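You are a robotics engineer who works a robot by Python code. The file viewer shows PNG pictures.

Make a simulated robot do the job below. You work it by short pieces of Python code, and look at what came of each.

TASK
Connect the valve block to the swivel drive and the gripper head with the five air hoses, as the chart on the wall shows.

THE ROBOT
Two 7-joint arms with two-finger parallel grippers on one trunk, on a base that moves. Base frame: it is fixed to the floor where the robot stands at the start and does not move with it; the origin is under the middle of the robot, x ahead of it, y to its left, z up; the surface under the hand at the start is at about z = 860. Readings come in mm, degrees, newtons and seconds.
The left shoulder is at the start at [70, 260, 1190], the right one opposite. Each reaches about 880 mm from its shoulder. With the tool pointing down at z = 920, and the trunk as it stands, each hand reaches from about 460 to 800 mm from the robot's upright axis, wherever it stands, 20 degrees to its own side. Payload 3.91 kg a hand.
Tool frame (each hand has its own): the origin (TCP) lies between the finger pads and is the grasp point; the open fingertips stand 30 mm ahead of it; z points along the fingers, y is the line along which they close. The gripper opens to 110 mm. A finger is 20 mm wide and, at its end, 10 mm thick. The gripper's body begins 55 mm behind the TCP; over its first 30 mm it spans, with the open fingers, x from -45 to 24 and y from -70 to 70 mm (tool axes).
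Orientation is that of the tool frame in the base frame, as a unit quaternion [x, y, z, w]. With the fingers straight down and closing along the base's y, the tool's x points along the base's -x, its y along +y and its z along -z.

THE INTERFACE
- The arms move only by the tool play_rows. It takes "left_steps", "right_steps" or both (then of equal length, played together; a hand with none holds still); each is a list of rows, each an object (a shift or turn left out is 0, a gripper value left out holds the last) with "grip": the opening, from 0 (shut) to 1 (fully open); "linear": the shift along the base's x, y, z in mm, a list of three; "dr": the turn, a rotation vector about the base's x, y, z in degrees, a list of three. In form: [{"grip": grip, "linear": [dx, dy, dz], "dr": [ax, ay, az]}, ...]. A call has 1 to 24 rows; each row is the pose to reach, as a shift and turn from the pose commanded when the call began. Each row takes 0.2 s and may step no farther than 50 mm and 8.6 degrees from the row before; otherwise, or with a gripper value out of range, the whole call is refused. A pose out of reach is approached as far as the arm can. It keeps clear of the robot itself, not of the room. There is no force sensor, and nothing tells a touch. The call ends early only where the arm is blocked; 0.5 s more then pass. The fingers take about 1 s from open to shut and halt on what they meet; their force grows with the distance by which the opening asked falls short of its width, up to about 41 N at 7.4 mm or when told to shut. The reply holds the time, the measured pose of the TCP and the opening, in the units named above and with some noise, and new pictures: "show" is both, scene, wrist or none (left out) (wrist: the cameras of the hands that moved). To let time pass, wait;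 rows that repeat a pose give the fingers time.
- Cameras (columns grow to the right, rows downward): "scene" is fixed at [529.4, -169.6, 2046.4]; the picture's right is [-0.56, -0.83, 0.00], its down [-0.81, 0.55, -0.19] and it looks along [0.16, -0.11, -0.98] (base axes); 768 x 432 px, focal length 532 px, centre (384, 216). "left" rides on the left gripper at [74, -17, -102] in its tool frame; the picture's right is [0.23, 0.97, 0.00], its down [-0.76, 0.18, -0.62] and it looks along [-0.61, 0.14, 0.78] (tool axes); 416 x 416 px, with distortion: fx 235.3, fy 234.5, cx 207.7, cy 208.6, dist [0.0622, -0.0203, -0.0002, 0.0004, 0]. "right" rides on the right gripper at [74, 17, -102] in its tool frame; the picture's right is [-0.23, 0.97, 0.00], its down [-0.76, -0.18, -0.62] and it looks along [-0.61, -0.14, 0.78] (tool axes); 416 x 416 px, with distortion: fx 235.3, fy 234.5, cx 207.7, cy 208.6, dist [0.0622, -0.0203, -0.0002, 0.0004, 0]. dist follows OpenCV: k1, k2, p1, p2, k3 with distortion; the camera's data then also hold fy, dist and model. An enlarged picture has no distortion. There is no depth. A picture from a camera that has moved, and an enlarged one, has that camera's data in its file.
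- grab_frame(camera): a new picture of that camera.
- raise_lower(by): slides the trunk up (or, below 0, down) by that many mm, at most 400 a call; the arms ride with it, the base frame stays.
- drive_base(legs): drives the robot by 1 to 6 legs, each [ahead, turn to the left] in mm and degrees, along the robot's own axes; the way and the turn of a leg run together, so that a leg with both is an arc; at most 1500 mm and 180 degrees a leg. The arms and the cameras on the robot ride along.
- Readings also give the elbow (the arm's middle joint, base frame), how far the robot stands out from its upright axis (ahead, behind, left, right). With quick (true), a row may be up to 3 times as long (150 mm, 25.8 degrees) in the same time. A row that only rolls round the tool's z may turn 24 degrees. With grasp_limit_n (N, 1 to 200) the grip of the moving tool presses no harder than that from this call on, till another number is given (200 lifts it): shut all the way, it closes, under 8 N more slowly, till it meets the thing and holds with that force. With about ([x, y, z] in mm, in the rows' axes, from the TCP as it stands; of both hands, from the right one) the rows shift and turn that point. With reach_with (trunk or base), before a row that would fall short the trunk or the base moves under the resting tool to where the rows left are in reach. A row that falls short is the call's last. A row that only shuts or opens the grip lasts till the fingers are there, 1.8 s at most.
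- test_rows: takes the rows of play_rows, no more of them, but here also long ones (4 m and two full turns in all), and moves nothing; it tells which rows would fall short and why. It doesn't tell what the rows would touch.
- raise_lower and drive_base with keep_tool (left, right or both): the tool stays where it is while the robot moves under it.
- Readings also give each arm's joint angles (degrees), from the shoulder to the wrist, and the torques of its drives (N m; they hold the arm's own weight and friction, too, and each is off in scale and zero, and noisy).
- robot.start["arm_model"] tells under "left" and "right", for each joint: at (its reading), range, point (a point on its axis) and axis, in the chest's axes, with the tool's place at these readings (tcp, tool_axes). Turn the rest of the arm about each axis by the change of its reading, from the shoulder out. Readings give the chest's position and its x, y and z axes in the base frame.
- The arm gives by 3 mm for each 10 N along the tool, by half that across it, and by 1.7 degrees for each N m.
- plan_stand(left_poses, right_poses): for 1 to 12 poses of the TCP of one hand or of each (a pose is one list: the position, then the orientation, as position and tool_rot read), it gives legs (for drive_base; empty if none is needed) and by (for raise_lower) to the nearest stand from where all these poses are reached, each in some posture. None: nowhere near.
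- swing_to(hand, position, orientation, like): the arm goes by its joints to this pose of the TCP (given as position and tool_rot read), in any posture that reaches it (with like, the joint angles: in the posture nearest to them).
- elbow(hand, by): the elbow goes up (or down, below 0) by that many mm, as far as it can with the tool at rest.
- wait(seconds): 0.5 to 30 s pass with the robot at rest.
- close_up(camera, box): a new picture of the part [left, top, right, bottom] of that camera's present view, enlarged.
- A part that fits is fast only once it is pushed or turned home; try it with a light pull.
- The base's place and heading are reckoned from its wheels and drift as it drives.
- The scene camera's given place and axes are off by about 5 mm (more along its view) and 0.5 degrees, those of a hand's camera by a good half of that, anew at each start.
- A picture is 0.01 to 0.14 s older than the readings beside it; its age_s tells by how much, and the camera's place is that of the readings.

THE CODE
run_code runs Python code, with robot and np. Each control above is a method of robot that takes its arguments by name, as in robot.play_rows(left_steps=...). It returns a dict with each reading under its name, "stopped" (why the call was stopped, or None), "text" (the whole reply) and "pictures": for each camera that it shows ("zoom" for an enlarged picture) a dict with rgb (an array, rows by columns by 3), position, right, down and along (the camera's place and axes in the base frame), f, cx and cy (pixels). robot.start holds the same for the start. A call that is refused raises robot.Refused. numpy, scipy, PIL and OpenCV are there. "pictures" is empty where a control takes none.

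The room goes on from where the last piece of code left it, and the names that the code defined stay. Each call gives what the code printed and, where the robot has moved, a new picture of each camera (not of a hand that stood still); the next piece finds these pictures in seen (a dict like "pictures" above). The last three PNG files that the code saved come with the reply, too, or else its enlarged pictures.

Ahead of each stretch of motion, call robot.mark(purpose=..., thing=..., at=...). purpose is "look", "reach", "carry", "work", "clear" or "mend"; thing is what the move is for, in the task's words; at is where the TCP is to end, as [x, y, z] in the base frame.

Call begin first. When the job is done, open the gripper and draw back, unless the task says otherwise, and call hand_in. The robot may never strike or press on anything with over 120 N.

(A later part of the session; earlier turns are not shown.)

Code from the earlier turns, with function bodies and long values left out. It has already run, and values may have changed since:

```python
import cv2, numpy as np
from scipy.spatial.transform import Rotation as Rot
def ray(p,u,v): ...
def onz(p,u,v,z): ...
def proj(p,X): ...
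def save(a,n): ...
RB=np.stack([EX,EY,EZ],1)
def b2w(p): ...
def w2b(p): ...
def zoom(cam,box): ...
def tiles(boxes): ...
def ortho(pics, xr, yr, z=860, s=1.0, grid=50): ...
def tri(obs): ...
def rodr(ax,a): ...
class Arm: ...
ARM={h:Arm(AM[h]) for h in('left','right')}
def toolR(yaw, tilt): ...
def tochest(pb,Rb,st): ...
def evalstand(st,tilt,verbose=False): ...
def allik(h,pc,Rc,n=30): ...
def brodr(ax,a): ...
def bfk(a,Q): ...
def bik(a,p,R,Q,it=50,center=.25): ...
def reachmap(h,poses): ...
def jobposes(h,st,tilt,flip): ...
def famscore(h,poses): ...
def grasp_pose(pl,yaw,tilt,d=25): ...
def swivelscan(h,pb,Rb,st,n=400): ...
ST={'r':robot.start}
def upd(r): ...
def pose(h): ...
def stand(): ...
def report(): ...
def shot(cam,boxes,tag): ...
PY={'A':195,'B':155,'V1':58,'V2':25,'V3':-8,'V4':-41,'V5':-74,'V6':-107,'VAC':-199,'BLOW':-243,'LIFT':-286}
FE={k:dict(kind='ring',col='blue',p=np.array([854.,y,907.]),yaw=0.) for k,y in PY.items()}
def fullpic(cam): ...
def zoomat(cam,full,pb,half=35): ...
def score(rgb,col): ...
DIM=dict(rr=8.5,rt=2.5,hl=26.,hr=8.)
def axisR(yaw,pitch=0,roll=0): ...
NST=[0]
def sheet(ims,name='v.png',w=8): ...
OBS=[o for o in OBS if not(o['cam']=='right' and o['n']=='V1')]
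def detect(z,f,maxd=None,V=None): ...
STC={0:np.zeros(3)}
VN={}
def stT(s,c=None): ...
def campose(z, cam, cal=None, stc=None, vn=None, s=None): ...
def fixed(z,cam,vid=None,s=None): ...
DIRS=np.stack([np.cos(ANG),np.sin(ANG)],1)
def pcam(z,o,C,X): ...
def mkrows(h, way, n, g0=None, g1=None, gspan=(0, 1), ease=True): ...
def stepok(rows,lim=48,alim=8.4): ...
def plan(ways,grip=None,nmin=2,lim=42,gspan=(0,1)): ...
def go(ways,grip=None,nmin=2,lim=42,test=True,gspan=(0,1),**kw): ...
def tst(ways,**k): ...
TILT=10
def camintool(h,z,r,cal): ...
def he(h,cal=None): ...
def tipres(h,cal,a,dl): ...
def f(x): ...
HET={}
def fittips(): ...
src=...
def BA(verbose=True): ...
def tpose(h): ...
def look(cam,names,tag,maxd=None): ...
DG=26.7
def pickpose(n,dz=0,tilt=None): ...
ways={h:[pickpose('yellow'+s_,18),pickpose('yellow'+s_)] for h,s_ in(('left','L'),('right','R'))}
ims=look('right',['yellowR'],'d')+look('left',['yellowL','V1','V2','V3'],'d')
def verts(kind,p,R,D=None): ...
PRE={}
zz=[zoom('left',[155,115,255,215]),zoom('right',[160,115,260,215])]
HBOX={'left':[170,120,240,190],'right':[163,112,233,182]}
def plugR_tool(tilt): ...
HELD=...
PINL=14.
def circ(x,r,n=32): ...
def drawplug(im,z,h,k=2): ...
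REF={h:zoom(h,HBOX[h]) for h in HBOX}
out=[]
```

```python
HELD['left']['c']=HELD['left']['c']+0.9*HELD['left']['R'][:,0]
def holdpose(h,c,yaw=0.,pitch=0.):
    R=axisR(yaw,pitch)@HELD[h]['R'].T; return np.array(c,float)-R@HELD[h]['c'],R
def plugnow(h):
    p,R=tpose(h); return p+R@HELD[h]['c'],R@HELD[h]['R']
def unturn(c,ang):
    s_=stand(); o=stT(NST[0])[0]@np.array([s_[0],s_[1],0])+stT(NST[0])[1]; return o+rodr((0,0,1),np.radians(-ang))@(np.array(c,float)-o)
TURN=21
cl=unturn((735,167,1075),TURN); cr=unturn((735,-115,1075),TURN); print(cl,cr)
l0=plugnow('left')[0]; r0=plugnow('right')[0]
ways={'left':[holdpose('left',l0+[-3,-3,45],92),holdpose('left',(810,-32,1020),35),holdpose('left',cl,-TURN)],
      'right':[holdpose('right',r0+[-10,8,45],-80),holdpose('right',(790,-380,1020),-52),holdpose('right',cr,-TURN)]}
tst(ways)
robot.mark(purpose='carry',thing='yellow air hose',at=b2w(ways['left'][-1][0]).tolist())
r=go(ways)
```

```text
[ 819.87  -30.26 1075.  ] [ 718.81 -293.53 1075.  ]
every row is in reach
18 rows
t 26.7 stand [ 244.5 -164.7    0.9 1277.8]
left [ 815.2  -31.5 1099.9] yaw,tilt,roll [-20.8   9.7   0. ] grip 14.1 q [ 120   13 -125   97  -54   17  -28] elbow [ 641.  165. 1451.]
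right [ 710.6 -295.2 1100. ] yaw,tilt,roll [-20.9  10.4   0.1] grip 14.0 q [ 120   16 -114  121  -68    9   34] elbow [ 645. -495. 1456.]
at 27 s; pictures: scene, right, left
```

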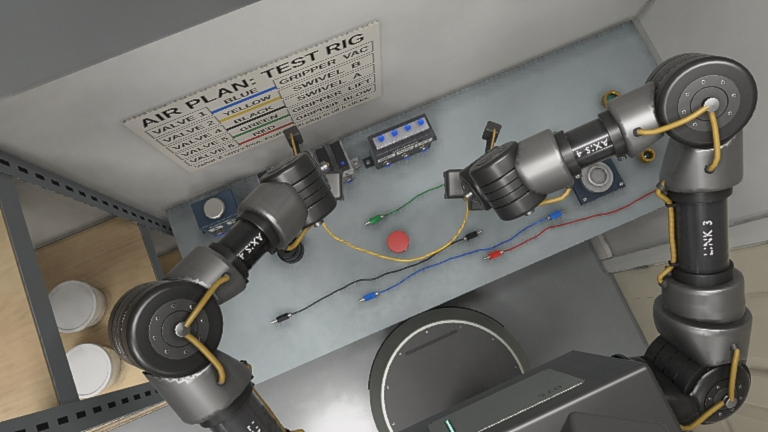

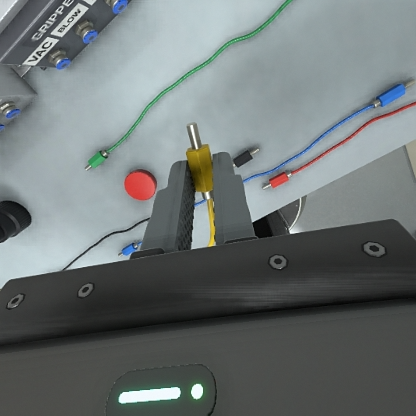

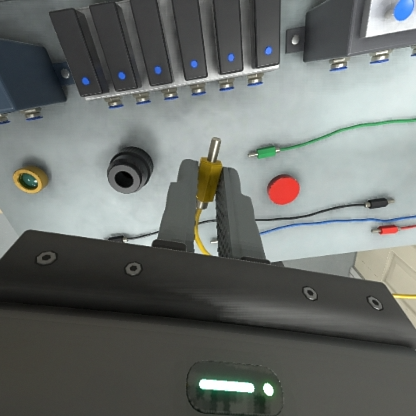

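```python
for s_ in 'LR': FE['yellow'+s_]['gone']=True
def present(): return [n for n in FE if not FE[n].get('gone')]
ims=look('right',present(),'e')+look('left',present(),'e'); sheet(ims)
sc=fixed(seen['scene'],'scene'); lf=fixed(seen['left'],'left')
best=[]
for u,v in [(340,240),(360,251),(380,258),(400,261),(420,260),(440,252),(455,238),(465,220)]:
    X,e=tri([(sc,u,v),(lf,405,297)]); print((u,v),w2b(X),e)
```

```text
(340, 240) [ 738.16  -76.3  1131.58] [52.1, 52.1]
(360, 251) [ 709.01 -100.26 1109.94] [51.16, 51.16]
(380, 258) [ 683.31 -125.52 1089.34] [47.1, 47.1]
(400, 261) [ 661.32 -152.04 1070.12] [39.77, 39.77]
(420, 260) [ 643.44 -179.68 1052.89] [29.01, 29.01]
(440, 252) [ 633.88 -208.19 1040.64] [12.35, 12.35]
(455, 238) [ 637.04 -229.45 1038.76] [6.71, 6.71]
(465, 220) [ 650.56 -242.63 1046.42] [26.17, 26.17]
at 27 s; pictures: v.png
```

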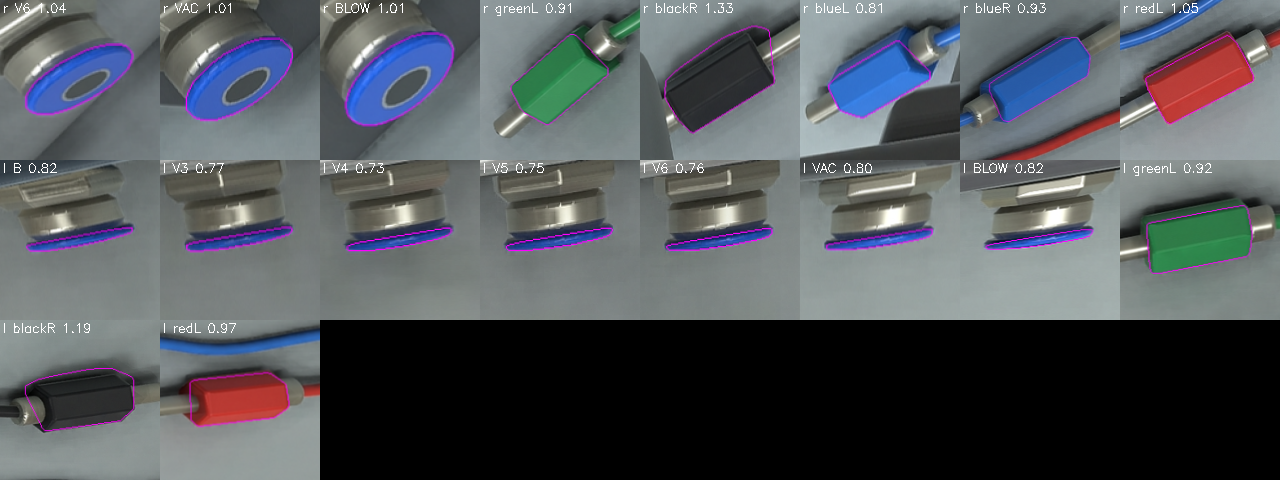

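```python
def prune():
    global OBS
    OBS=[o for o in OBS if not(o['cam']!='scene' and FE[o['n']]['col']=='black')]
prune(); BA(False)
def drive(legs):
    r=upd(robot.drive_base(legs=legs)); NST[0]+=1; STC[NST[0]]=STC[NST[0]-1].copy(); report(); return r
robot.mark(purpose='carry',thing='yellow air hose',at=b2w((731,167,1100)).tolist())
r=drive([[0,TURN]])
ims=look('right',present(),'f')+look('left',present(),'f'); sheet(ims); prune(); BA(False); print(STC)
for h in HELD: print(h,plugnow(h)[0],plugnow(h)[1][:,0])
```

```text
rms 0.46 {'rr': 8.53, 'rt': 0.9, 'hl': 24.33, 'hr': 7.2} zp,zh,yaw [905.1  868.29   0.29] [0.77 0.8  0.21] dz 36.82 +- 0.37
t 28.7 stand [ 243.1 -165.2   22.1 1278.1]
left [ 728.1  166.4 1099.7] yaw,tilt,roll [0.4 9.7 0. ] grip 14.1 q [ 120   13 -125   97  -54   17  -28] elbow [ 493.  286. 1451.]
right [ 726.6 -117.4 1100.9] yaw,tilt,roll [ 0.1 10.4 -0. ] grip 14.0 q [ 120   16 -114  121  -68    9   34] elbow [ 737. -329. 1457.]
rms 0.48 {'rr': 8.53, 'rt': 0.95, 'hl': 24.29, 'hr': 7.19} zp,zh,yaw [905.1  868.24   0.25] [0.75 0.78 0.2 ] dz 36.86 +- 0.35
{0: array([0., 0., 0.]), 1: array([1.59, 3.74, 0.07]), 2: array([ 1.76,  1.8 , -0.16])}
left [ 736.15  167.83 1072.67] [ 1.  0. -0.]
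right [ 734.77 -115.38 1074.85] [ 1. -0.  0.]
at 29 s; pictures: scene, right, left, v.png
```

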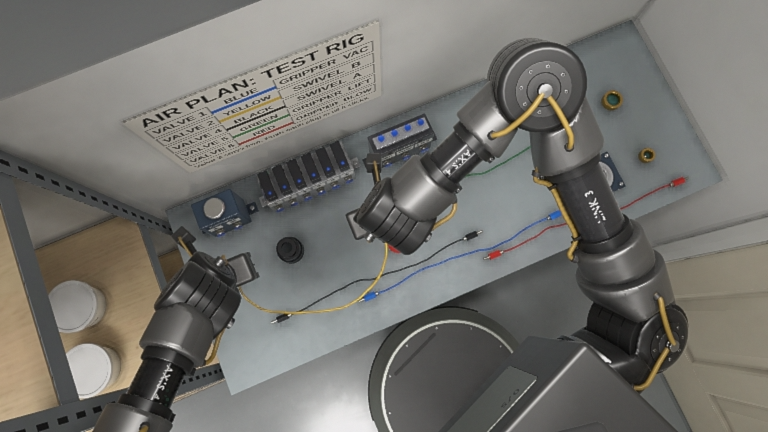

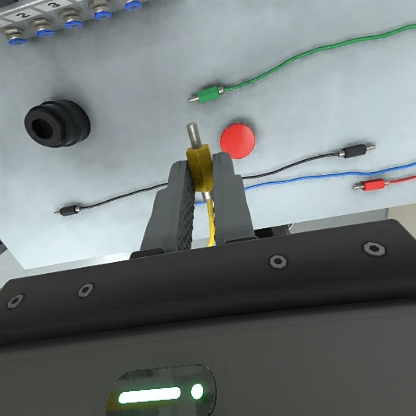

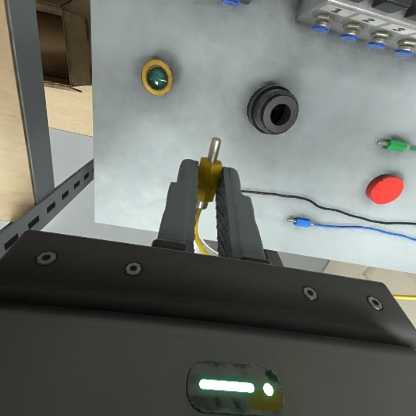

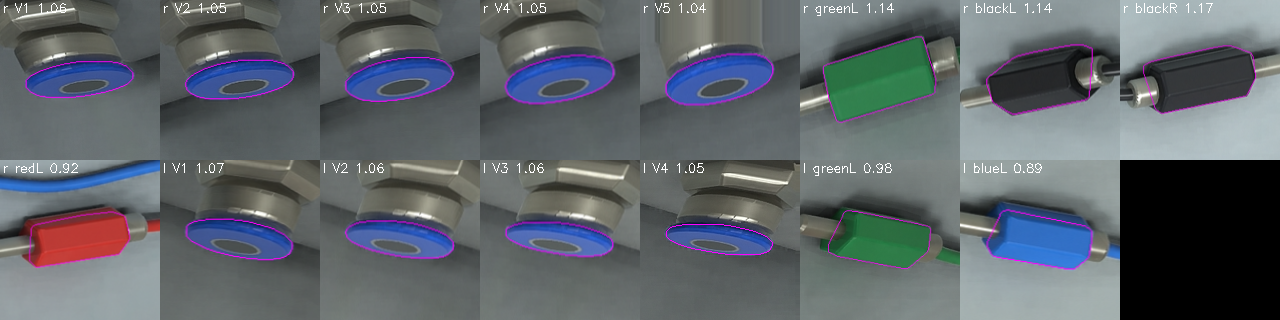

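```python
def score(rgb,col):
    a=cv2.GaussianBlur(rgb.astype(np.float32),(0,0),0.8); R,G,B=a[...,0],a[...,1],a[...,2]; e=14
    if col=='blue': return 200*(B-np.maximum(R,G*0.9))/(B+e)
    if col=='green': return 120*(G-np.maximum(R,B*0.9))/(G+e)
    if col=='yellow': return 140*(np.minimum(R,G*1.2)-B)/(R+e)
    if col=='red': return 160*(R-np.maximum(G,B))/(R+e)
    if col=='black': return np.percentile(a.mean(2),70)-a.mean(2)
def redetect(show=True):
    ims=[]
    for o in OBS:
        z=fixed(dict(o['z'],rgb=o['rgb']),o['cam'],o['vid'],o['stand']); d=detect(z,FE[o['n']])
        if d: o['hull']=d['hull']; o['ratio']=d['ratio']
        else: print('lost',o['vid'],o['n']); continue
        if o['cam']!='scene':
            im=o['rgb'].copy(); cv2.polylines(im,[np.int32(d['hull'])],True,(255,0,255),1); c=(d['hull'].min(0)+d['hull'].max(0))/2; hs=int(np.ptp(d['hull'],axis=0).max()*.7)
            cr=cv2.resize(cv2.getRectSubPix(im,(2*hs,2*hs),(float(c[0]),float(c[1]))),(130,130),interpolation=cv2.INTER_AREA); cv2.putText(cr,o['vid'][0]+o['cam'][0]+' '+o['n']+' %.2f'%d['ratio'],(2,12),0,.38,(255,255,255),1); ims.append(cr)
    if show: sheet(ims,w=12)
redetect(); BA()
```

```text
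rms 0.55 {'rr': 8.57, 'rt': 1.22, 'hl': 24.95, 'hr': 7.46} zp,zh,yaw [904.72 866.95   0.35] [0.75 0.78 0.2 ] dz 37.77 +- 0.35
scene [ 0.    1.48  0.1   0.03 -0.57  0.02] [3.03 3.51 1.33 0.17 0.14 0.17]
left [ 0.41 -3.37 -2.94 -0.12 -0.06  0.21] [0.43 0.53 0.57 0.08 0.08 0.1 ]
right [1.61 1.78 2.39 0.04 0.11 0.05] [0.53 0.6  0.61 0.09 0.09 0.1 ]
stand 1 [0.95 3.51 0.08] [1.02 0.9  0.16]
stand 2 [ 1.12  1.75 -0.13] [1.11 0.96 0.17]
('a', 'left') [ 0.21 -0.1   0.22 -0.03 -0.11 -0.03]
('a', 'right') [-0.19  0.09  0.08  0.12  0.02  0.09]
('b', 'left') [-0.52  0.35 -0.66  0.08  0.07  0.06]
('b', 'right') [-0.23 -0.3   0.25  0.    0.03 -0.02]
('c', 'left') [ 0.39 -0.68 -0.18 -0.03 -0.   -0.06]
('c', 'right') [-0.09  0.21  0.01  0.02  0.01 -0.  ]
('d', 'left') [-0.11  0.24 -0.09 -0.05  0.12  0.02]
('d', 'right') [ 0.22 -0.05 -0.04  0.   -0.01  0.  ]
('e', 'left') [ 0.19  0.2   0.53 -0.05  0.05  0.02]
('e', 'right') [ 0.13 -0.04 -0.18  0.02 -0.04 -0.03]
('f', 'left') [-0.29 -0.26  0.42 -0.03 -0.09 -0.04]
('f', 'right') [ 0.29  0.26 -0.39 -0.03 -0.06 -0.03]
A [856.63 205.55 904.6 ] [1.21 1.   0.9 ]
B [856.76 165.58 904.9 ] [1.12 0.99 0.83]
BLOW [ 858.76 -235.02  904.72] [1.21 1.02 0.77]
LIFT [ 859.01 -279.06  904.93] [1.29 1.04 0.79]
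V1 [857.31  67.85 904.66] [1.02 0.95 0.76]
V2 [857.44  34.77 904.68] [1.01 0.95 0.75]
V3 [857.59   1.77 904.67] [1.   0.96 0.74]
V4 [857.77 -31.27 904.67] [1.   0.96 0.74]
V5 [857.93 -64.34 904.71] [1.02 0.96 0.75]
V6 [858.1  -97.36 904.73] [1.04 0.96 0.75]
VAC [ 858.6  -190.98  904.69] [1.14 1.   0.76]
blackL [642.23 151.82 866.95  90.63] [1.15 1.01 0.84 2.78]
blackR [ 646.24 -302.3   866.95  -89.85] [1.38 1.07 0.84 2.89]
blueL [610.77 -40.73 866.92  90.59] [0.95 0.89 0.8  1.01]
blueR [ 615.56 -495.52  866.96  -88.45] [1.75 1.14 0.82 1.17]
greenL [ 764.39 -118.53  867.08   92.34] [1.03 0.88 0.8  0.73]
greenR [ 785.4  -572.74  866.95  -89.77] [2.01 1.33 0.84 3.09]
redL [ 587.35 -332.1   866.91   88.54] [1.38 1.04 0.82 1.28]
redR [ 575.84 -786.44  866.95  -92.92] [2.53 1.75 0.84 2.93]
yellowL [806.48 -16.93 866.85  97.95] [1.   0.91 0.8  0.63]
yellowR [ 872.73 -466.69  866.97  -81.45] [1.72 1.16 0.82 0.62]
at 29 s; pictures: v.png
```

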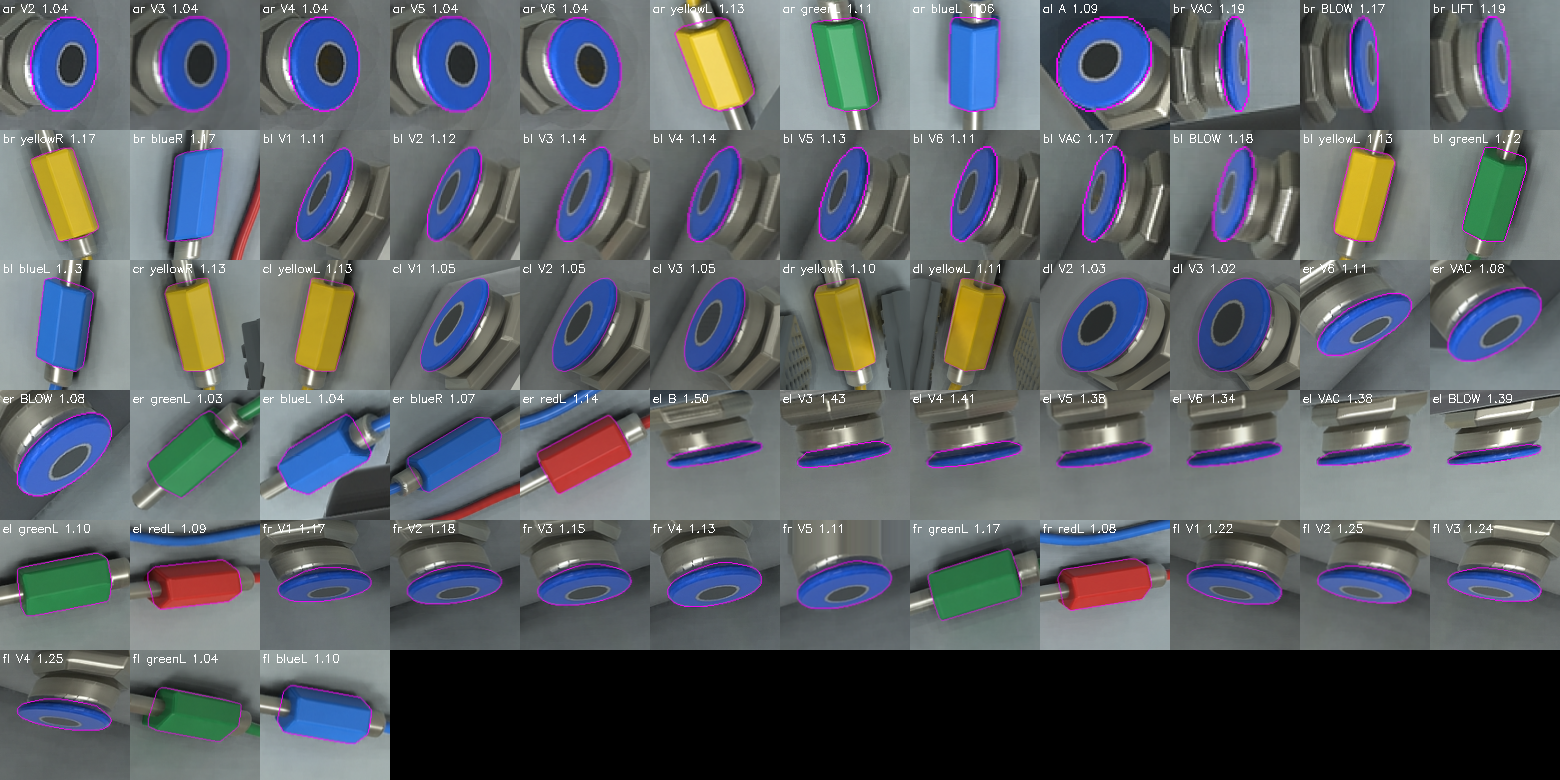

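```python
def toolfromview(h,vid):
    o_=[o for o in OBS if o['vid']==vid][0]; o,C=campose(o_['z'],h,vn=VN[vid],s=o_['stand']); R=C@HET[h][2].T; return o-R@HET[h][1],R
def setheld(h,n,vid):
    p,R=toolfromview(h,vid); c=R.T@(FE[n]['p']-p); a=R.T@axisR(FE[n]['yaw'])[:,0]
    HELD[h]=dict(c=np.array([c[0],0,c[2]]),R=plugR_tool(np.degrees(np.arcsin(a[2])))); print(h,'held',c,np.degrees(np.arcsin(a[2])).round(2))
setheld('left','yellowL',('d','left')); setheld('right','yellowR',('d','right'))
def drawplug(im,z,h,k=2):
    o,C=HET[h][1:]; H=HELD[h]
    def P(X): return np.int32(pcam(z,o,C,H['c']+X@H['R'].T)*k*16)
    a=np.arange(7)*np.pi/3+np.pi/6; hx=np.stack([0*a,7.6*np.cos(a),7.6*np.sin(a)],1)
    for X in (hx+[12.5,0,0],circ(12.5,3),circ(12.5+PINL,2.3),circ(11.8+PINL,3)): cv2.polylines(im,[P(X)],False,(255,0,255),1,cv2.LINE_AA,4)
def prepose(h,port,gap,dz=0,dy=0):
    f=FE[port]; R=axisR(f['yaw']); return holdpose(h,f['p']+R@np.array([-(gap+PINL+12.5),dy,dz]),f['yaw'])
ways={'left':[prepose('left','B',45,60),prepose('left','B',10)],'right':[holdpose('right',(772,-98,995)),holdpose('right',(795,-80,945))]}
tst(ways)
robot.mark(purpose='carry',thing='yellow air hose to swivel port B',at=b2w(ways['left'][-1][0]).tolist())
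r=go(ways,nmin=8)
PORTS=list(PY)
ims=look('right',present(),'g')+look('left',present(),'g'); sheet(ims); prune(); BA(False)
def align(h,port,box=None,name='w.png',k=2):
    c,R=plugnow(h); f=FE[port]; Rp=axisR(f['yaw']); tip=c+R[:,0]*(12.5+PINL)
    d=Rp.T@(tip-f['p']); a=Rp.T@R[:,0]
    print(h,port,'tip minus mouth (along, left, up)',d,'yaw,pitch',np.degrees(a[1:]).round(2))
    o,C=HET[h][1:]; p,Rt=tpose(h)
    if box is None:
        b=HBOX[h]; box=[b[0],b[1]-22,b[2],b[3]-22]
    z=zoom(h,box); im=cv2.resize(z['rgb'],None,fx=k,fy=k,interpolation=cv2.INTER_CUBIC); drawplug(im,z,h,k)
    for X in (circ(0,DIM['rr']),circ(0,3),np.array([[0,0,0],[-30,0,0]])):
        cv2.polylines(im,[np.int32(pcam(z,o,C,(f['p']+X@Rp.T-p)@Rt)*k*16)],False,(0,255,0),1,cv2.LINE_AA,4)
    if name: save(im,name)
    return d,im
d,im=align('left','B')
```

```text
left held [-0.85 -1.93 26.88] 9.94
right held [ 3.86  1.48 26.88] 10.03
every row is in reach
8 rows
t 30.8 stand [ 243.1 -165.2   22.1 1278.2]
left [815.4 161.9 931.5] yaw,tilt,roll [0.3 9.7 0.1] grip 14.1 q [  96    2 -128   64  -50   14  -43] elbow [ 563.  232. 1298.]
right [785.7 -82.5 970.7] yaw,tilt,roll [ 0.1 10.4  0.1] grip 14.0 q [ 104   11 -122  101  -62   -2   20] elbow [ 767. -282. 1350.]
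rms 0.74 {'rr': 8.56, 'rt': 1.16, 'hl': 24.99, 'hr': 7.46} zp,zh,yaw [904.62 866.66   0.39] [0.72 0.75 0.19] dz 37.95 +- 0.34
poor [(('g', 'right'), 'V3', 1.8), (('g', 'right'), 'V6', 2.3), (('g', 'left'), 'A', 2.2), (('g', 'left'), 'B', 2.1), (('g', 'left'), 'V1', 1.5)]
left B tip minus mouth (along, left, up) [-9.92 -2.1  -0.6 ] yaw,pitch [-0.1  -0.15]
at 31 s; pictures: scene, right, left, v.png, w.png
```

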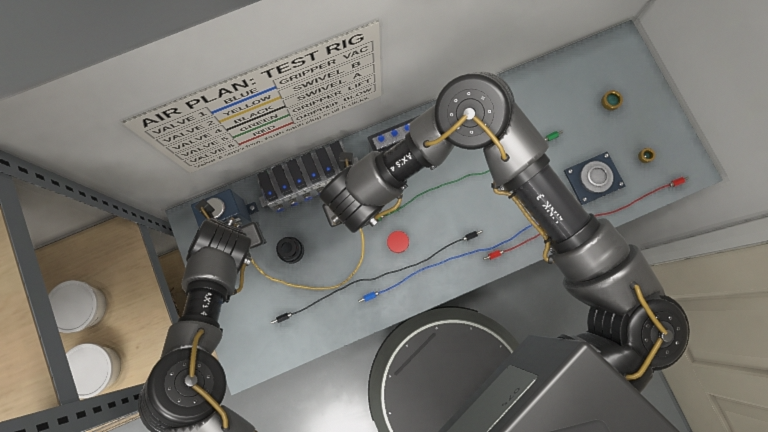

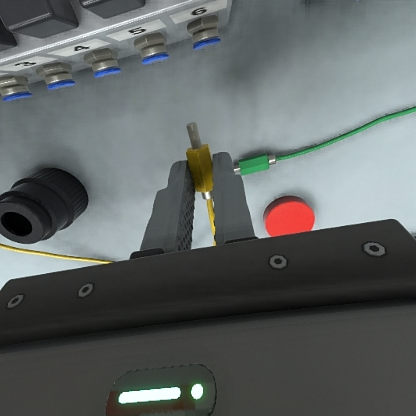

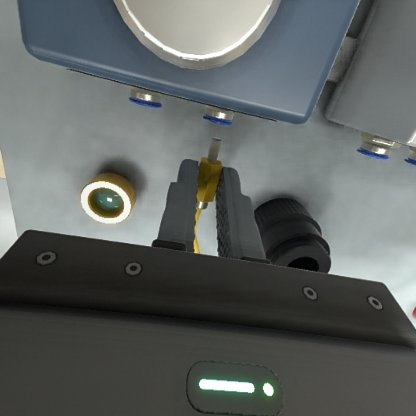

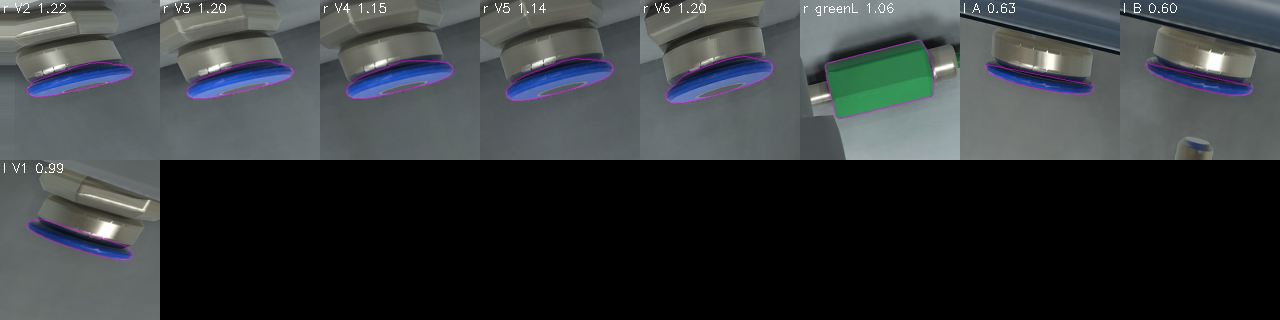

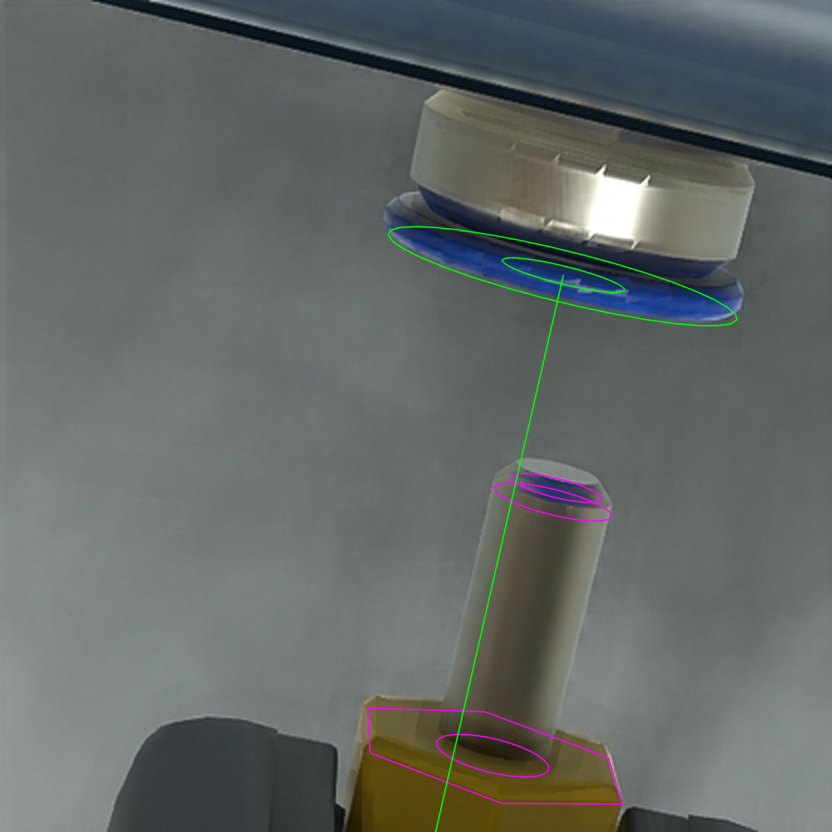

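```python
src=src.replace("put((r-0.6*b)/sg,*keys,('f',o['n']))","put(o['w']*(r-0.6*b)/sg,*keys,('f',o['n']))").replace("b=r.mean(); o['res']=r","b=(r*o['w']).sum()/o['w'].sum(); o['res']=r*o['w']")
src=src.replace("    for o in OBS: o['h']=(o['hull']@DIRS.T).max(0)\n","    for o in OBS: prep(o)\n")
def prep(o):
    D=DIRS; w=np.ones(len(D))
    if FE[o['n']]['kind']=='ring':
        oc,C=campose(o['z'],o['cam'],vn=VN.get(o['vid']),s=o['stand']); p=FE[o['n']]['p']
        u=pcam(o['z'],oc,C,np.array([p,p+[1,0,0]])); u=u[1]-u[0]; u/=np.linalg.norm(u)
        a=np.arctan2(u[1],u[0])+np.arange(12)*np.pi/6; D=np.stack([np.cos(a),np.sin(a)],1)
        v=(p-oc)/np.linalg.norm(p-oc)
        if v[0]<0.4: w[D@u>0.3]=0.1
    o['D']=D; o['w']=w; o['h']=(o['hull']@D.T).max(0)
src=src.replace("VV[o['n']])@DIRS.T)","VV[o['n']])@o['D'].T)")
exec(src); BA(False)
HELD['left']['c']=HELD['left']['c']+0.9*HELD['left']['R'][:,0]+[0,0.2,0]
d,im=align('left','B',name=None)
def rel(h,d):
    return [round(float(a),2) for a in RB@stT(NST[0])[0].T@np.array(d,float)]
def nudge(h,steps,grip=None,**kw):
    rows=[dict(linear=rel(h,d)) for d in steps]
    if grip is not None:
        for r_,g in zip(rows,grip):
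            if g is not None: r_['grip']=g/110
    p0=pose(h)[0]; r=upd(robot.play_rows(**{h+'_steps':rows},**kw)); print('asked',np.round(steps[-1],2),'moved',(pose(h)[0]-p0).round(2),'grip',r[h+'_gripper_width'],'torques',r[h+'_joint torques']); return r
robot.mark(purpose='carry',thing='yellow air hose to swivel port B',at=b2w(prepose('left','B',2)[0]).tolist())
print(ST['r']['left_joint torques'])
mv=np.array([-2-d[0],-d[1],-d[2]])
r=nudge('left',[mv*[.5,.9,.9],mv])
ims=look('left',['A','B','V1'],'h'); BA(False); d,im=align('left','B')
```

```text
rms 0.43 {'rr': 8.65, 'rt': 0.91, 'hl': 24.99, 'hr': 7.46} zp,zh,yaw [904.55 866.72   0.33] [0.72 0.75 0.21] dz 37.83 +- 0.35
left B tip minus mouth (along, left, up) [-9.23 -2.29 -0.04] yaw,pitch [-0.06 -0.26]
[26.37, 1.34, 4.98, -2.4, 0.1, -0.26, -0.02]
asked [7.23 2.29 0.04] moved [7.49 3.33 0.6 ] grip 14.1 torques [26.07, 1.24, 4.78, -2.42, 0.01, -0.22, -0.1]
rms 0.44 {'rr': 8.64, 'rt': 0.89, 'hl': 24.99, 'hr': 7.46} zp,zh,yaw [904.37 866.61   0.34] [0.71 0.74 0.2 ] dz 37.76 +- 0.35
left B tip minus mouth (along, left, up) [-2.26  0.23  0.55] yaw,pitch [-0.07 -0.26]
at 32 s; pictures: scene, left, w.png
```

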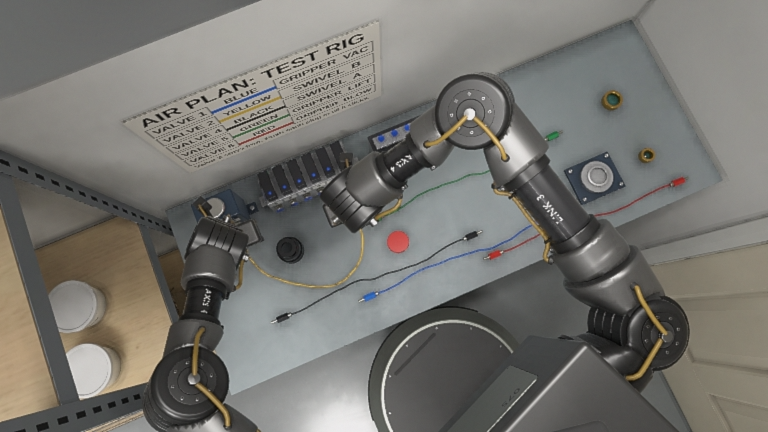

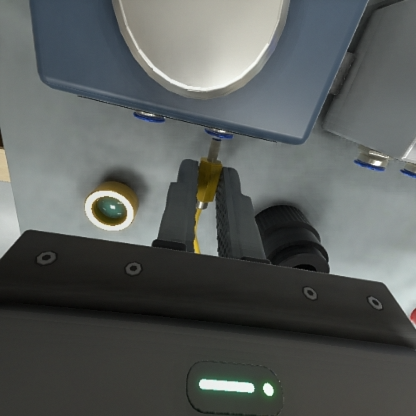

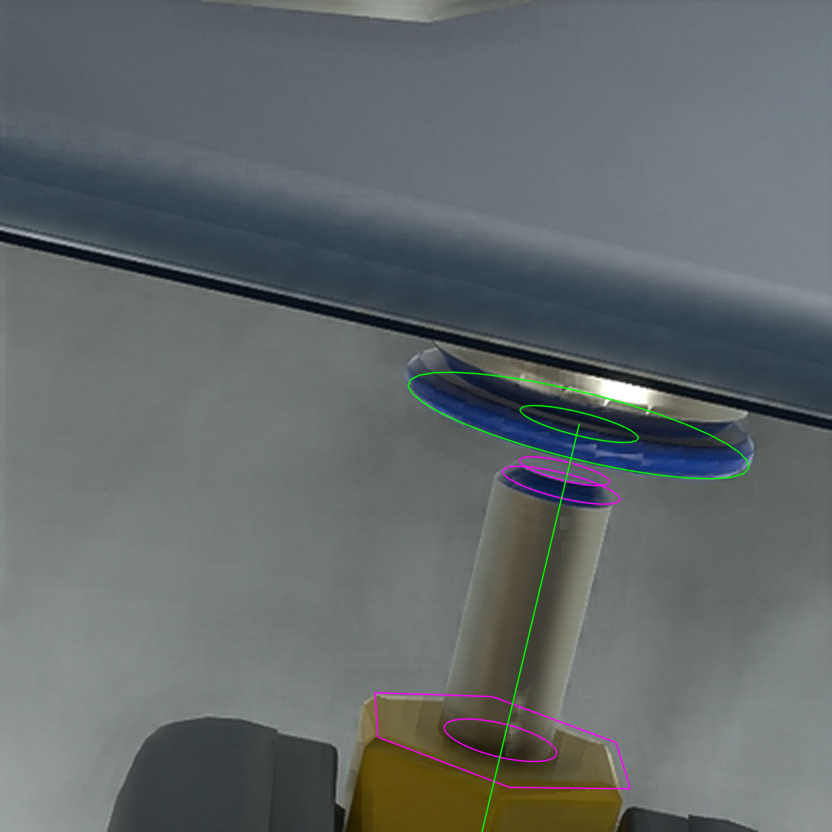

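```python
HELD['left']['c']=HELD['left']['c']+[0,-0.4,0]-0.2*HELD['left']['R'][:,0]
d,im=align('left','B',name=None)
robot.mark(purpose='work',thing='yellow air hose into swivel port B',at=b2w(prepose('left','B',-14)[0]).tolist())
r=nudge('left',[[1.5,-0.4,-0.4],[4.5,-0.4,-0.4],[7.5,-0.4,-0.4]])
ims=look('left',['A','V1'],'i'); BA(False); d,im=align('left','B'); sheet(ims); report()
```

```text
left B tip minus mouth (along, left, up) [-2.46  0.63  0.55] yaw,pitch [-0.07 -0.26]
asked [ 7.5 -0.4 -0.4] moved [ 4.8  -1.59 -0.8 ] grip 14.1 torques [26.66, 1.38, 4.12, -4.41, 0.44, -1.06, -0.07]
rms 0.45 {'rr': 8.65, 'rt': 0.89, 'hl': 25.0, 'hr': 7.46} zp,zh,yaw [904.34 866.58   0.34] [0.71 0.74 0.2 ] dz 37.76 +- 0.35
left B tip minus mouth (along, left, up) [4.16 0.61 0.83] yaw,pitch [-0.12 -0.39]
t 32.4 stand [ 243.  -165.2   22.1 1276.8]
left [827.7 163.7 931.3] yaw,tilt,roll [0.4 9.4 0.1] grip 14.1 q [  94    0 -127   58  -52   16  -47] elbow [ 570.  224. 1288.]
right [786.7 -82.6 970.1] yaw,tilt,roll [ 0.1 10.4  0.1] grip 14.0 q [ 104   11 -122  101  -62   -2   20] elbow [ 767. -282. 1350.]
at 32 s; pictures: scene, left, w.png, v.png
```

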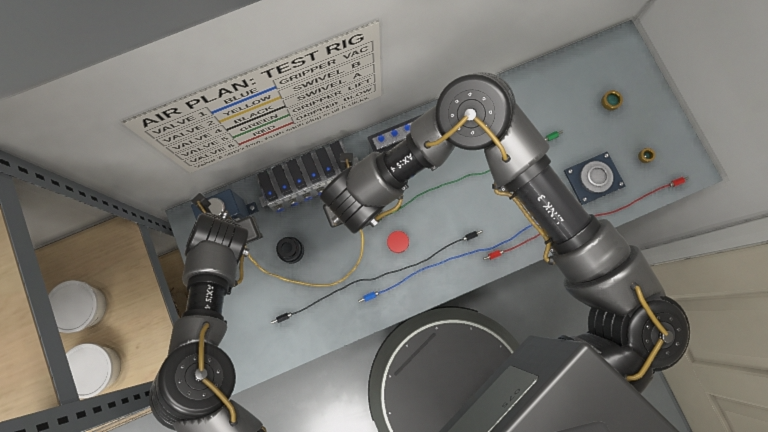

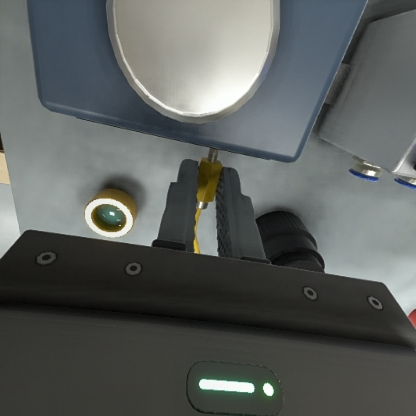

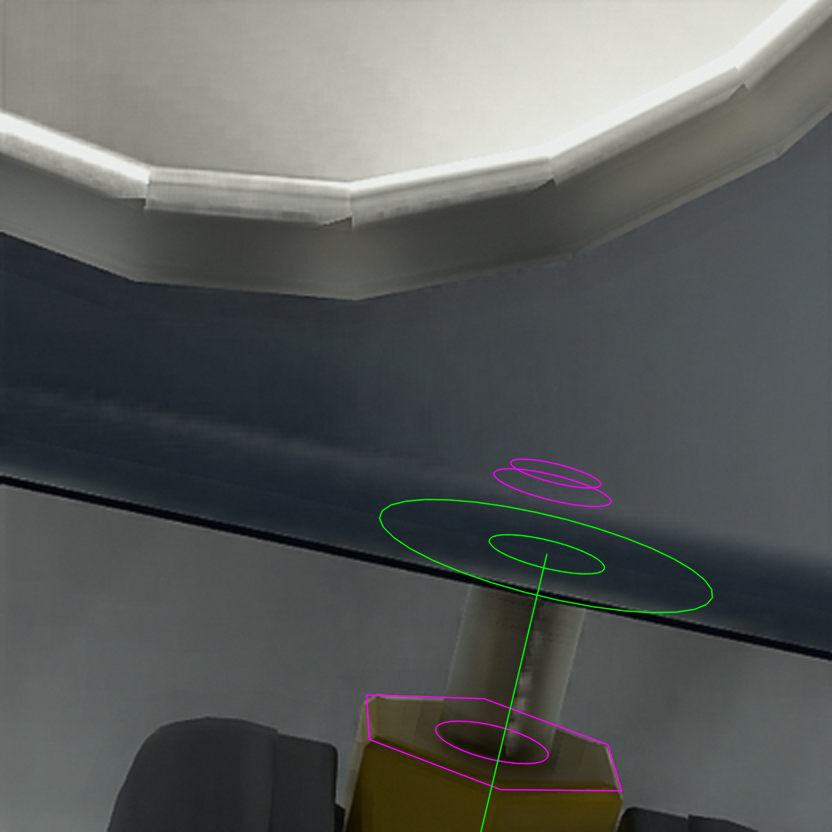

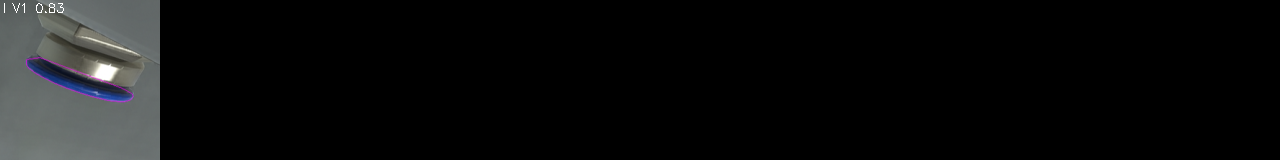

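```python
def force(h,t0,verbose=True):
    r=ST['r']; a=ARM[h]; p,R,P,A=a.fk(np.array(r[h+'_joint angles']),True); c=p+R@HELD[h]['c']
    J=np.cross(A,c-P)/1000; dt=np.array(r[h+'_joint torques'])-np.array(t0); w=1/np.array([.6,.5,.4,.3,.12,.1,.1])
    F=np.linalg.lstsq(J*w[:,None],dt*w,rcond=None)[0]
    Fb=RB.T@np.array(r['chest axes']).T@F
    if verbose: print('hand pushes with (bx,by,z) N',Fb.round(1),'res',(dt-J@F).round(2))
    return Fb
TQ={'left':[26.2,1.3,4.9,-2.4,0.05,-0.24,-0.06]}
force('left',TQ['left'])
for h in('left',): print(ST['r'][h+'_joint angles'])
z=zoom('right',[0,0,140,140])
```

```text
hand pushes with (bx,by,z) N [ 4.2  2.  -1.8] res [-0.19 -0.85 -0.3  -0.6  -0.04  0.06 -0.01]
[94.2, 0.2, -127.0, 57.7, -52.2, 16.2, -46.9]
at 32 s; pictures: 268_zoom.png
```

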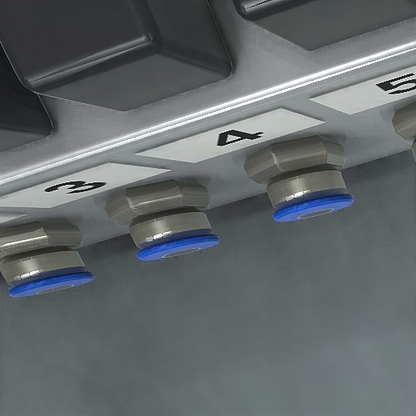

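```python
robot.mark(purpose='work',thing='yellow air hose into swivel port B',at=b2w(prepose('left','B',-14)[0]).tolist())
r=nudge('left',[[4,0,0],[8,0,0],[12,0,0]]); force('left',TQ['left'])
ims=look('left',['V1','V2'],'j'); BA(False); d,im=align('left','B',box=[170,135,240,205]); sheet(ims); report()
```

```text
asked [12  0  0] moved [8.96 1.59 2.  ] grip 14.1 torques [29.0, 0.83, 4.77, -6.04, 1.93, -1.67, -0.07]
hand pushes with (bx,by,z) N [10.   1.2 -1. ] res [-0.23 -0.65 -0.81 -0.87  0.03  0.15 -0.01]
rms 0.45 {'rr': 8.65, 'rt': 0.88, 'hl': 24.99, 'hr': 7.46} zp,zh,yaw [904.41 866.64   0.34] [0.71 0.74 0.2 ] dz 37.77 +- 0.35
left B tip minus mouth (along, left, up) [13.84  0.44  0.31] yaw,pitch [-0.11 -0.88]
t 33.5 stand [ 243.  -165.2   22.1 1276.8]
left [836.6 165.2 933.3] yaw,tilt,roll [0.2 9.  0.2] grip 14.1 q [  93   -2 -128   52  -52   19  -49] elbow [ 577.  207. 1279.]
right [786.3 -82.2 970.3] yaw,tilt,roll [ 0.1 10.4  0.1] grip 14.0 q [ 104   11 -122  101  -62   -2   20] elbow [ 767. -282. 1350.]
at 34 s; pictures: scene, left, w.png, v.png
```

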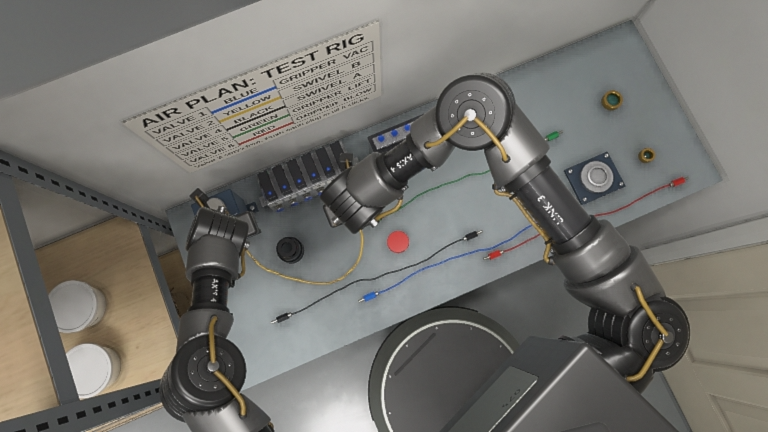

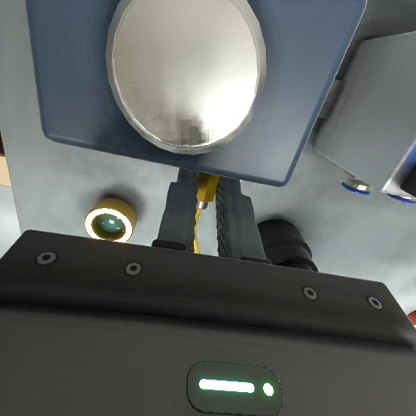

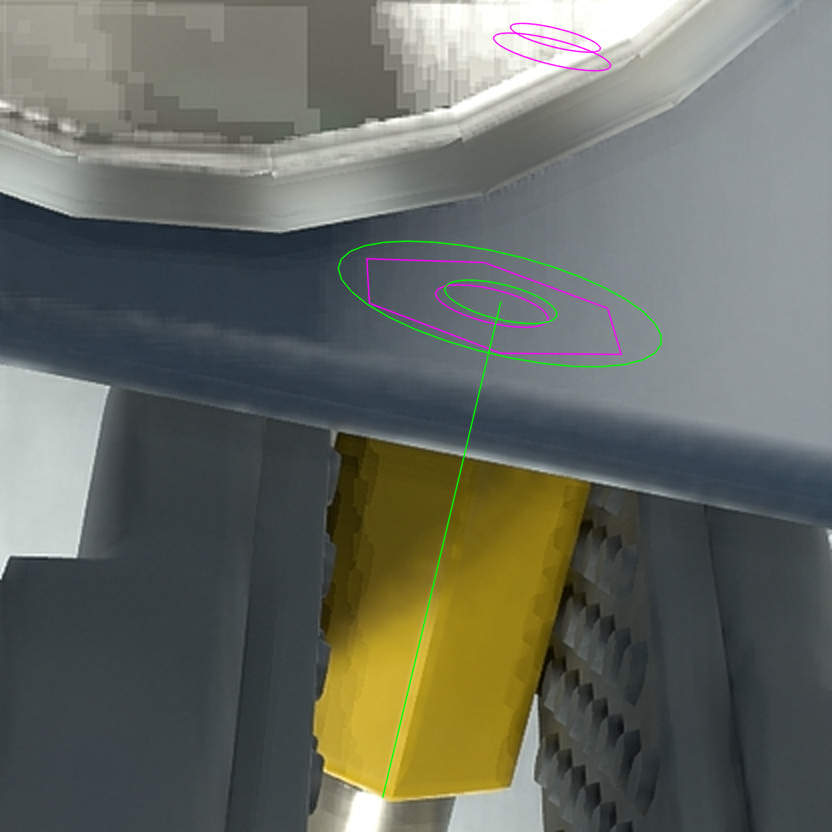

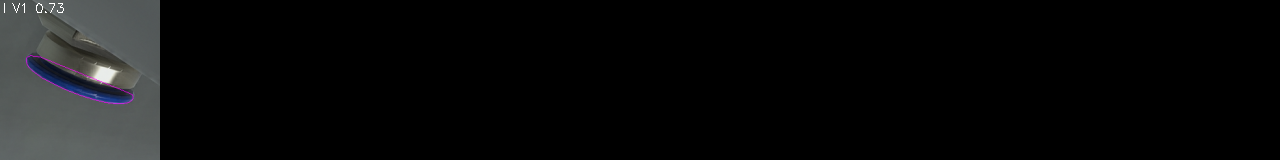

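```python
r=nudge('left',[[2,0,0],[4,0,0]]); force('left',TQ['left'])
ims=look('left',['V1','V2'],'k'); BA(False); d,im=align('left','B',box=[170,135,240,205]); report()
```

```text
asked [4 0 0] moved [ 0.22 -0.06  0.1 ] grip 14.1 torques [31.4, -0.42, 5.68, -7.91, 3.76, -2.62, -0.09]
hand pushes with (bx,by,z) N [18.   0.6 -1.2] res [-0.23 -1.1  -1.05 -1.02  0.01  0.16 -0.03]
rms 0.45 {'rr': 8.65, 'rt': 0.88, 'hl': 24.99, 'hr': 7.46} zp,zh,yaw [904.43 866.67   0.37] [0.7  0.73 0.2 ] dz 37.77 +- 0.35
left B tip minus mouth (along, left, up) [13.72  0.52  0.31] yaw,pitch [ 0.06 -1.22]
t 34.3 stand [ 243.  -165.3   22.1 1271.8]
left [836.9 165.2 933.4] yaw,tilt,roll [0.4 8.5 0.1] grip 14.1 q [  94   -3 -128   51  -54   20  -50] elbow [ 577.  203. 1272.]
right [782.6 -82.4 972.4] yaw,tilt,roll [ 0.1 10.5  0.1] grip 14.0 q [ 104   11 -122  101  -62   -1   20] elbow [ 764. -283. 1348.]
at 34 s; pictures: scene, w.png
```

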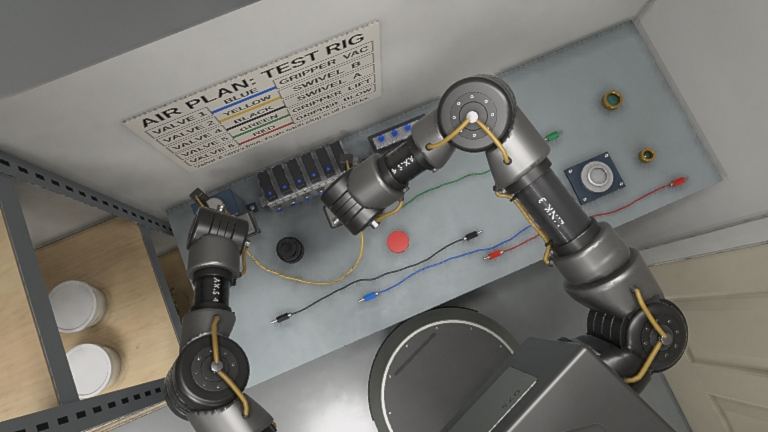

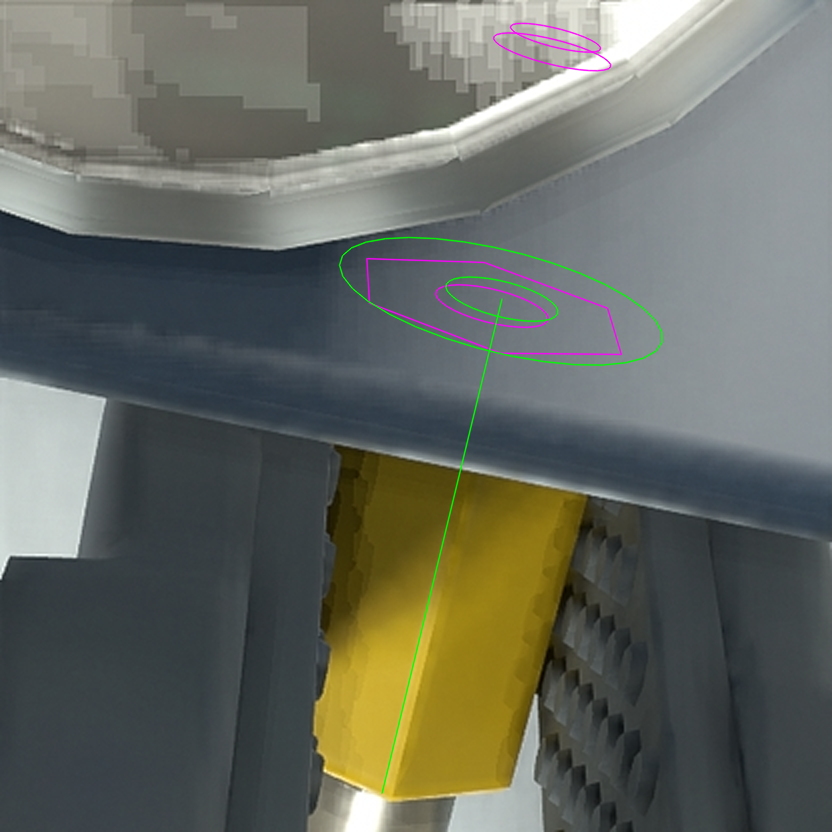

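```python
robot.mark(purpose='work',thing='light pull on the yellow plug in swivel port B',at=ST['r']['left_position'])
r=nudge('left',[[-5,0,0],[-9,0,0],[-12,0,0]]); force('left',TQ['left'])
ims=look('left',['V1','V2'],'l'); BA(False); d,im=align('left','B',box=[170,135,240,205]); report()
```

```text
asked [-12   0   0] moved [-0.71 -0.04 -0.6 ] grip 14.1 torques [24.57, 0.83, 4.29, -0.98, -0.94, 0.71, -0.04]
hand pushes with (bx,by,z) N [-5.6 -0.9  0.6] res [ 0.05 -0.25 -0.26 -0.18  0.01  0.03  0.02]
rms 0.46 {'rr': 8.65, 'rt': 0.87, 'hl': 24.99, 'hr': 7.46} zp,zh,yaw [904.5  866.74   0.37] [0.7  0.73 0.2 ] dz 37.76 +- 0.35
left B tip minus mouth (along, left, up) [13.76  0.04  0.1 ] yaw,pitch [-0.07  0.24]
t 35.3 stand [ 243.3 -165.1   22.  1271.3]
left [836.2 165.1 932.8] yaw,tilt,roll [ 0.3 10.1  0.2] grip 14.1 q [  94    0 -126   56  -53   16  -48] elbow [ 570.  220. 1282.]
right [787.1 -84.  970.1] yaw,tilt,roll [ 0.  10.3 -0. ] grip 14.0 q [ 104   11 -122  101  -62   -1   20] elbow [ 764. -283. 1348.]
at 35 s; pictures: scene, right, w.png
```

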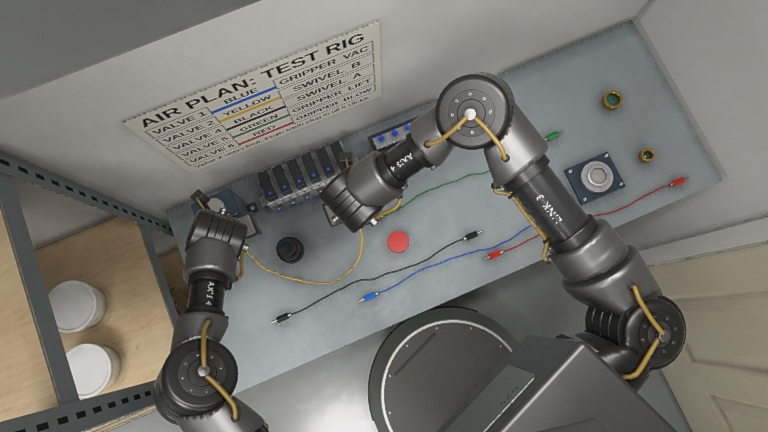

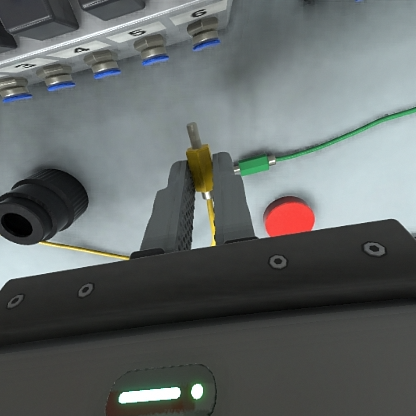

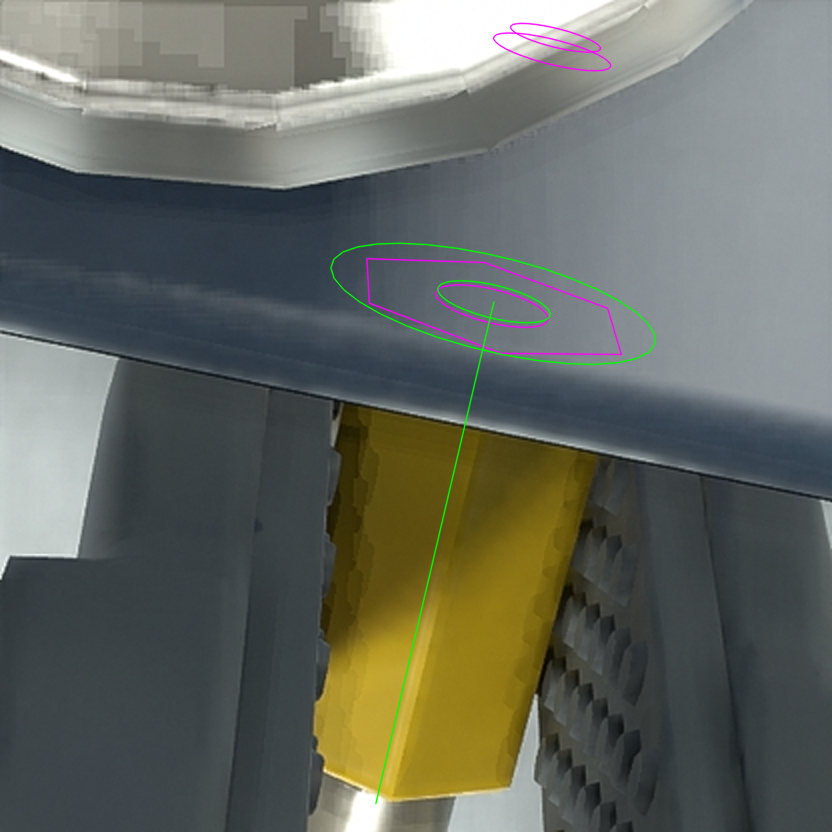

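```python
r=nudge('left',[[-2.8,0,0]]); force('left',TQ['left'])
ims=look('left',['V1','V2'],'m'); BA(False); d,im=align('left','B',box=[170,135,240,205]); report()
```

```text
asked [-2.8  0.   0. ] moved [ 0.02 -1.63 -1.6 ] grip 14.1 torques [22.85, 1.24, 3.84, 0.37, -1.75, 1.42, -0.05]
hand pushes with (bx,by,z) N [-9.9 -1.3  0.3] res [ 0.03  0.18 -0.18 -0.11  0.04  0.05  0.01]
rms 0.46 {'rr': 8.65, 'rt': 0.86, 'hl': 24.99, 'hr': 7.46} zp,zh,yaw [904.51 866.75   0.39] [0.7  0.73 0.2 ] dz 37.76 +- 0.35
left B tip minus mouth (along, left, up) [13.41  0.54  0.63] yaw,pitch [-0.05  0.51]
t 35.7 stand [ 243.2 -165.2   22.1 1271.2]
left [836.2 163.5 931.2] yaw,tilt,roll [ 0.5 10.4  0.1] grip 14.1 q [  94    0 -126   57  -53   15  -48] elbow [ 573.  222. 1282.]
right [787.5 -83.9 969.8] yaw,tilt,roll [ 0.  10.3 -0. ] grip 14.0 q [ 104   11 -122  101  -62   -1   20] elbow [ 764. -283. 1348.]
at 36 s; pictures: scene, w.png
```

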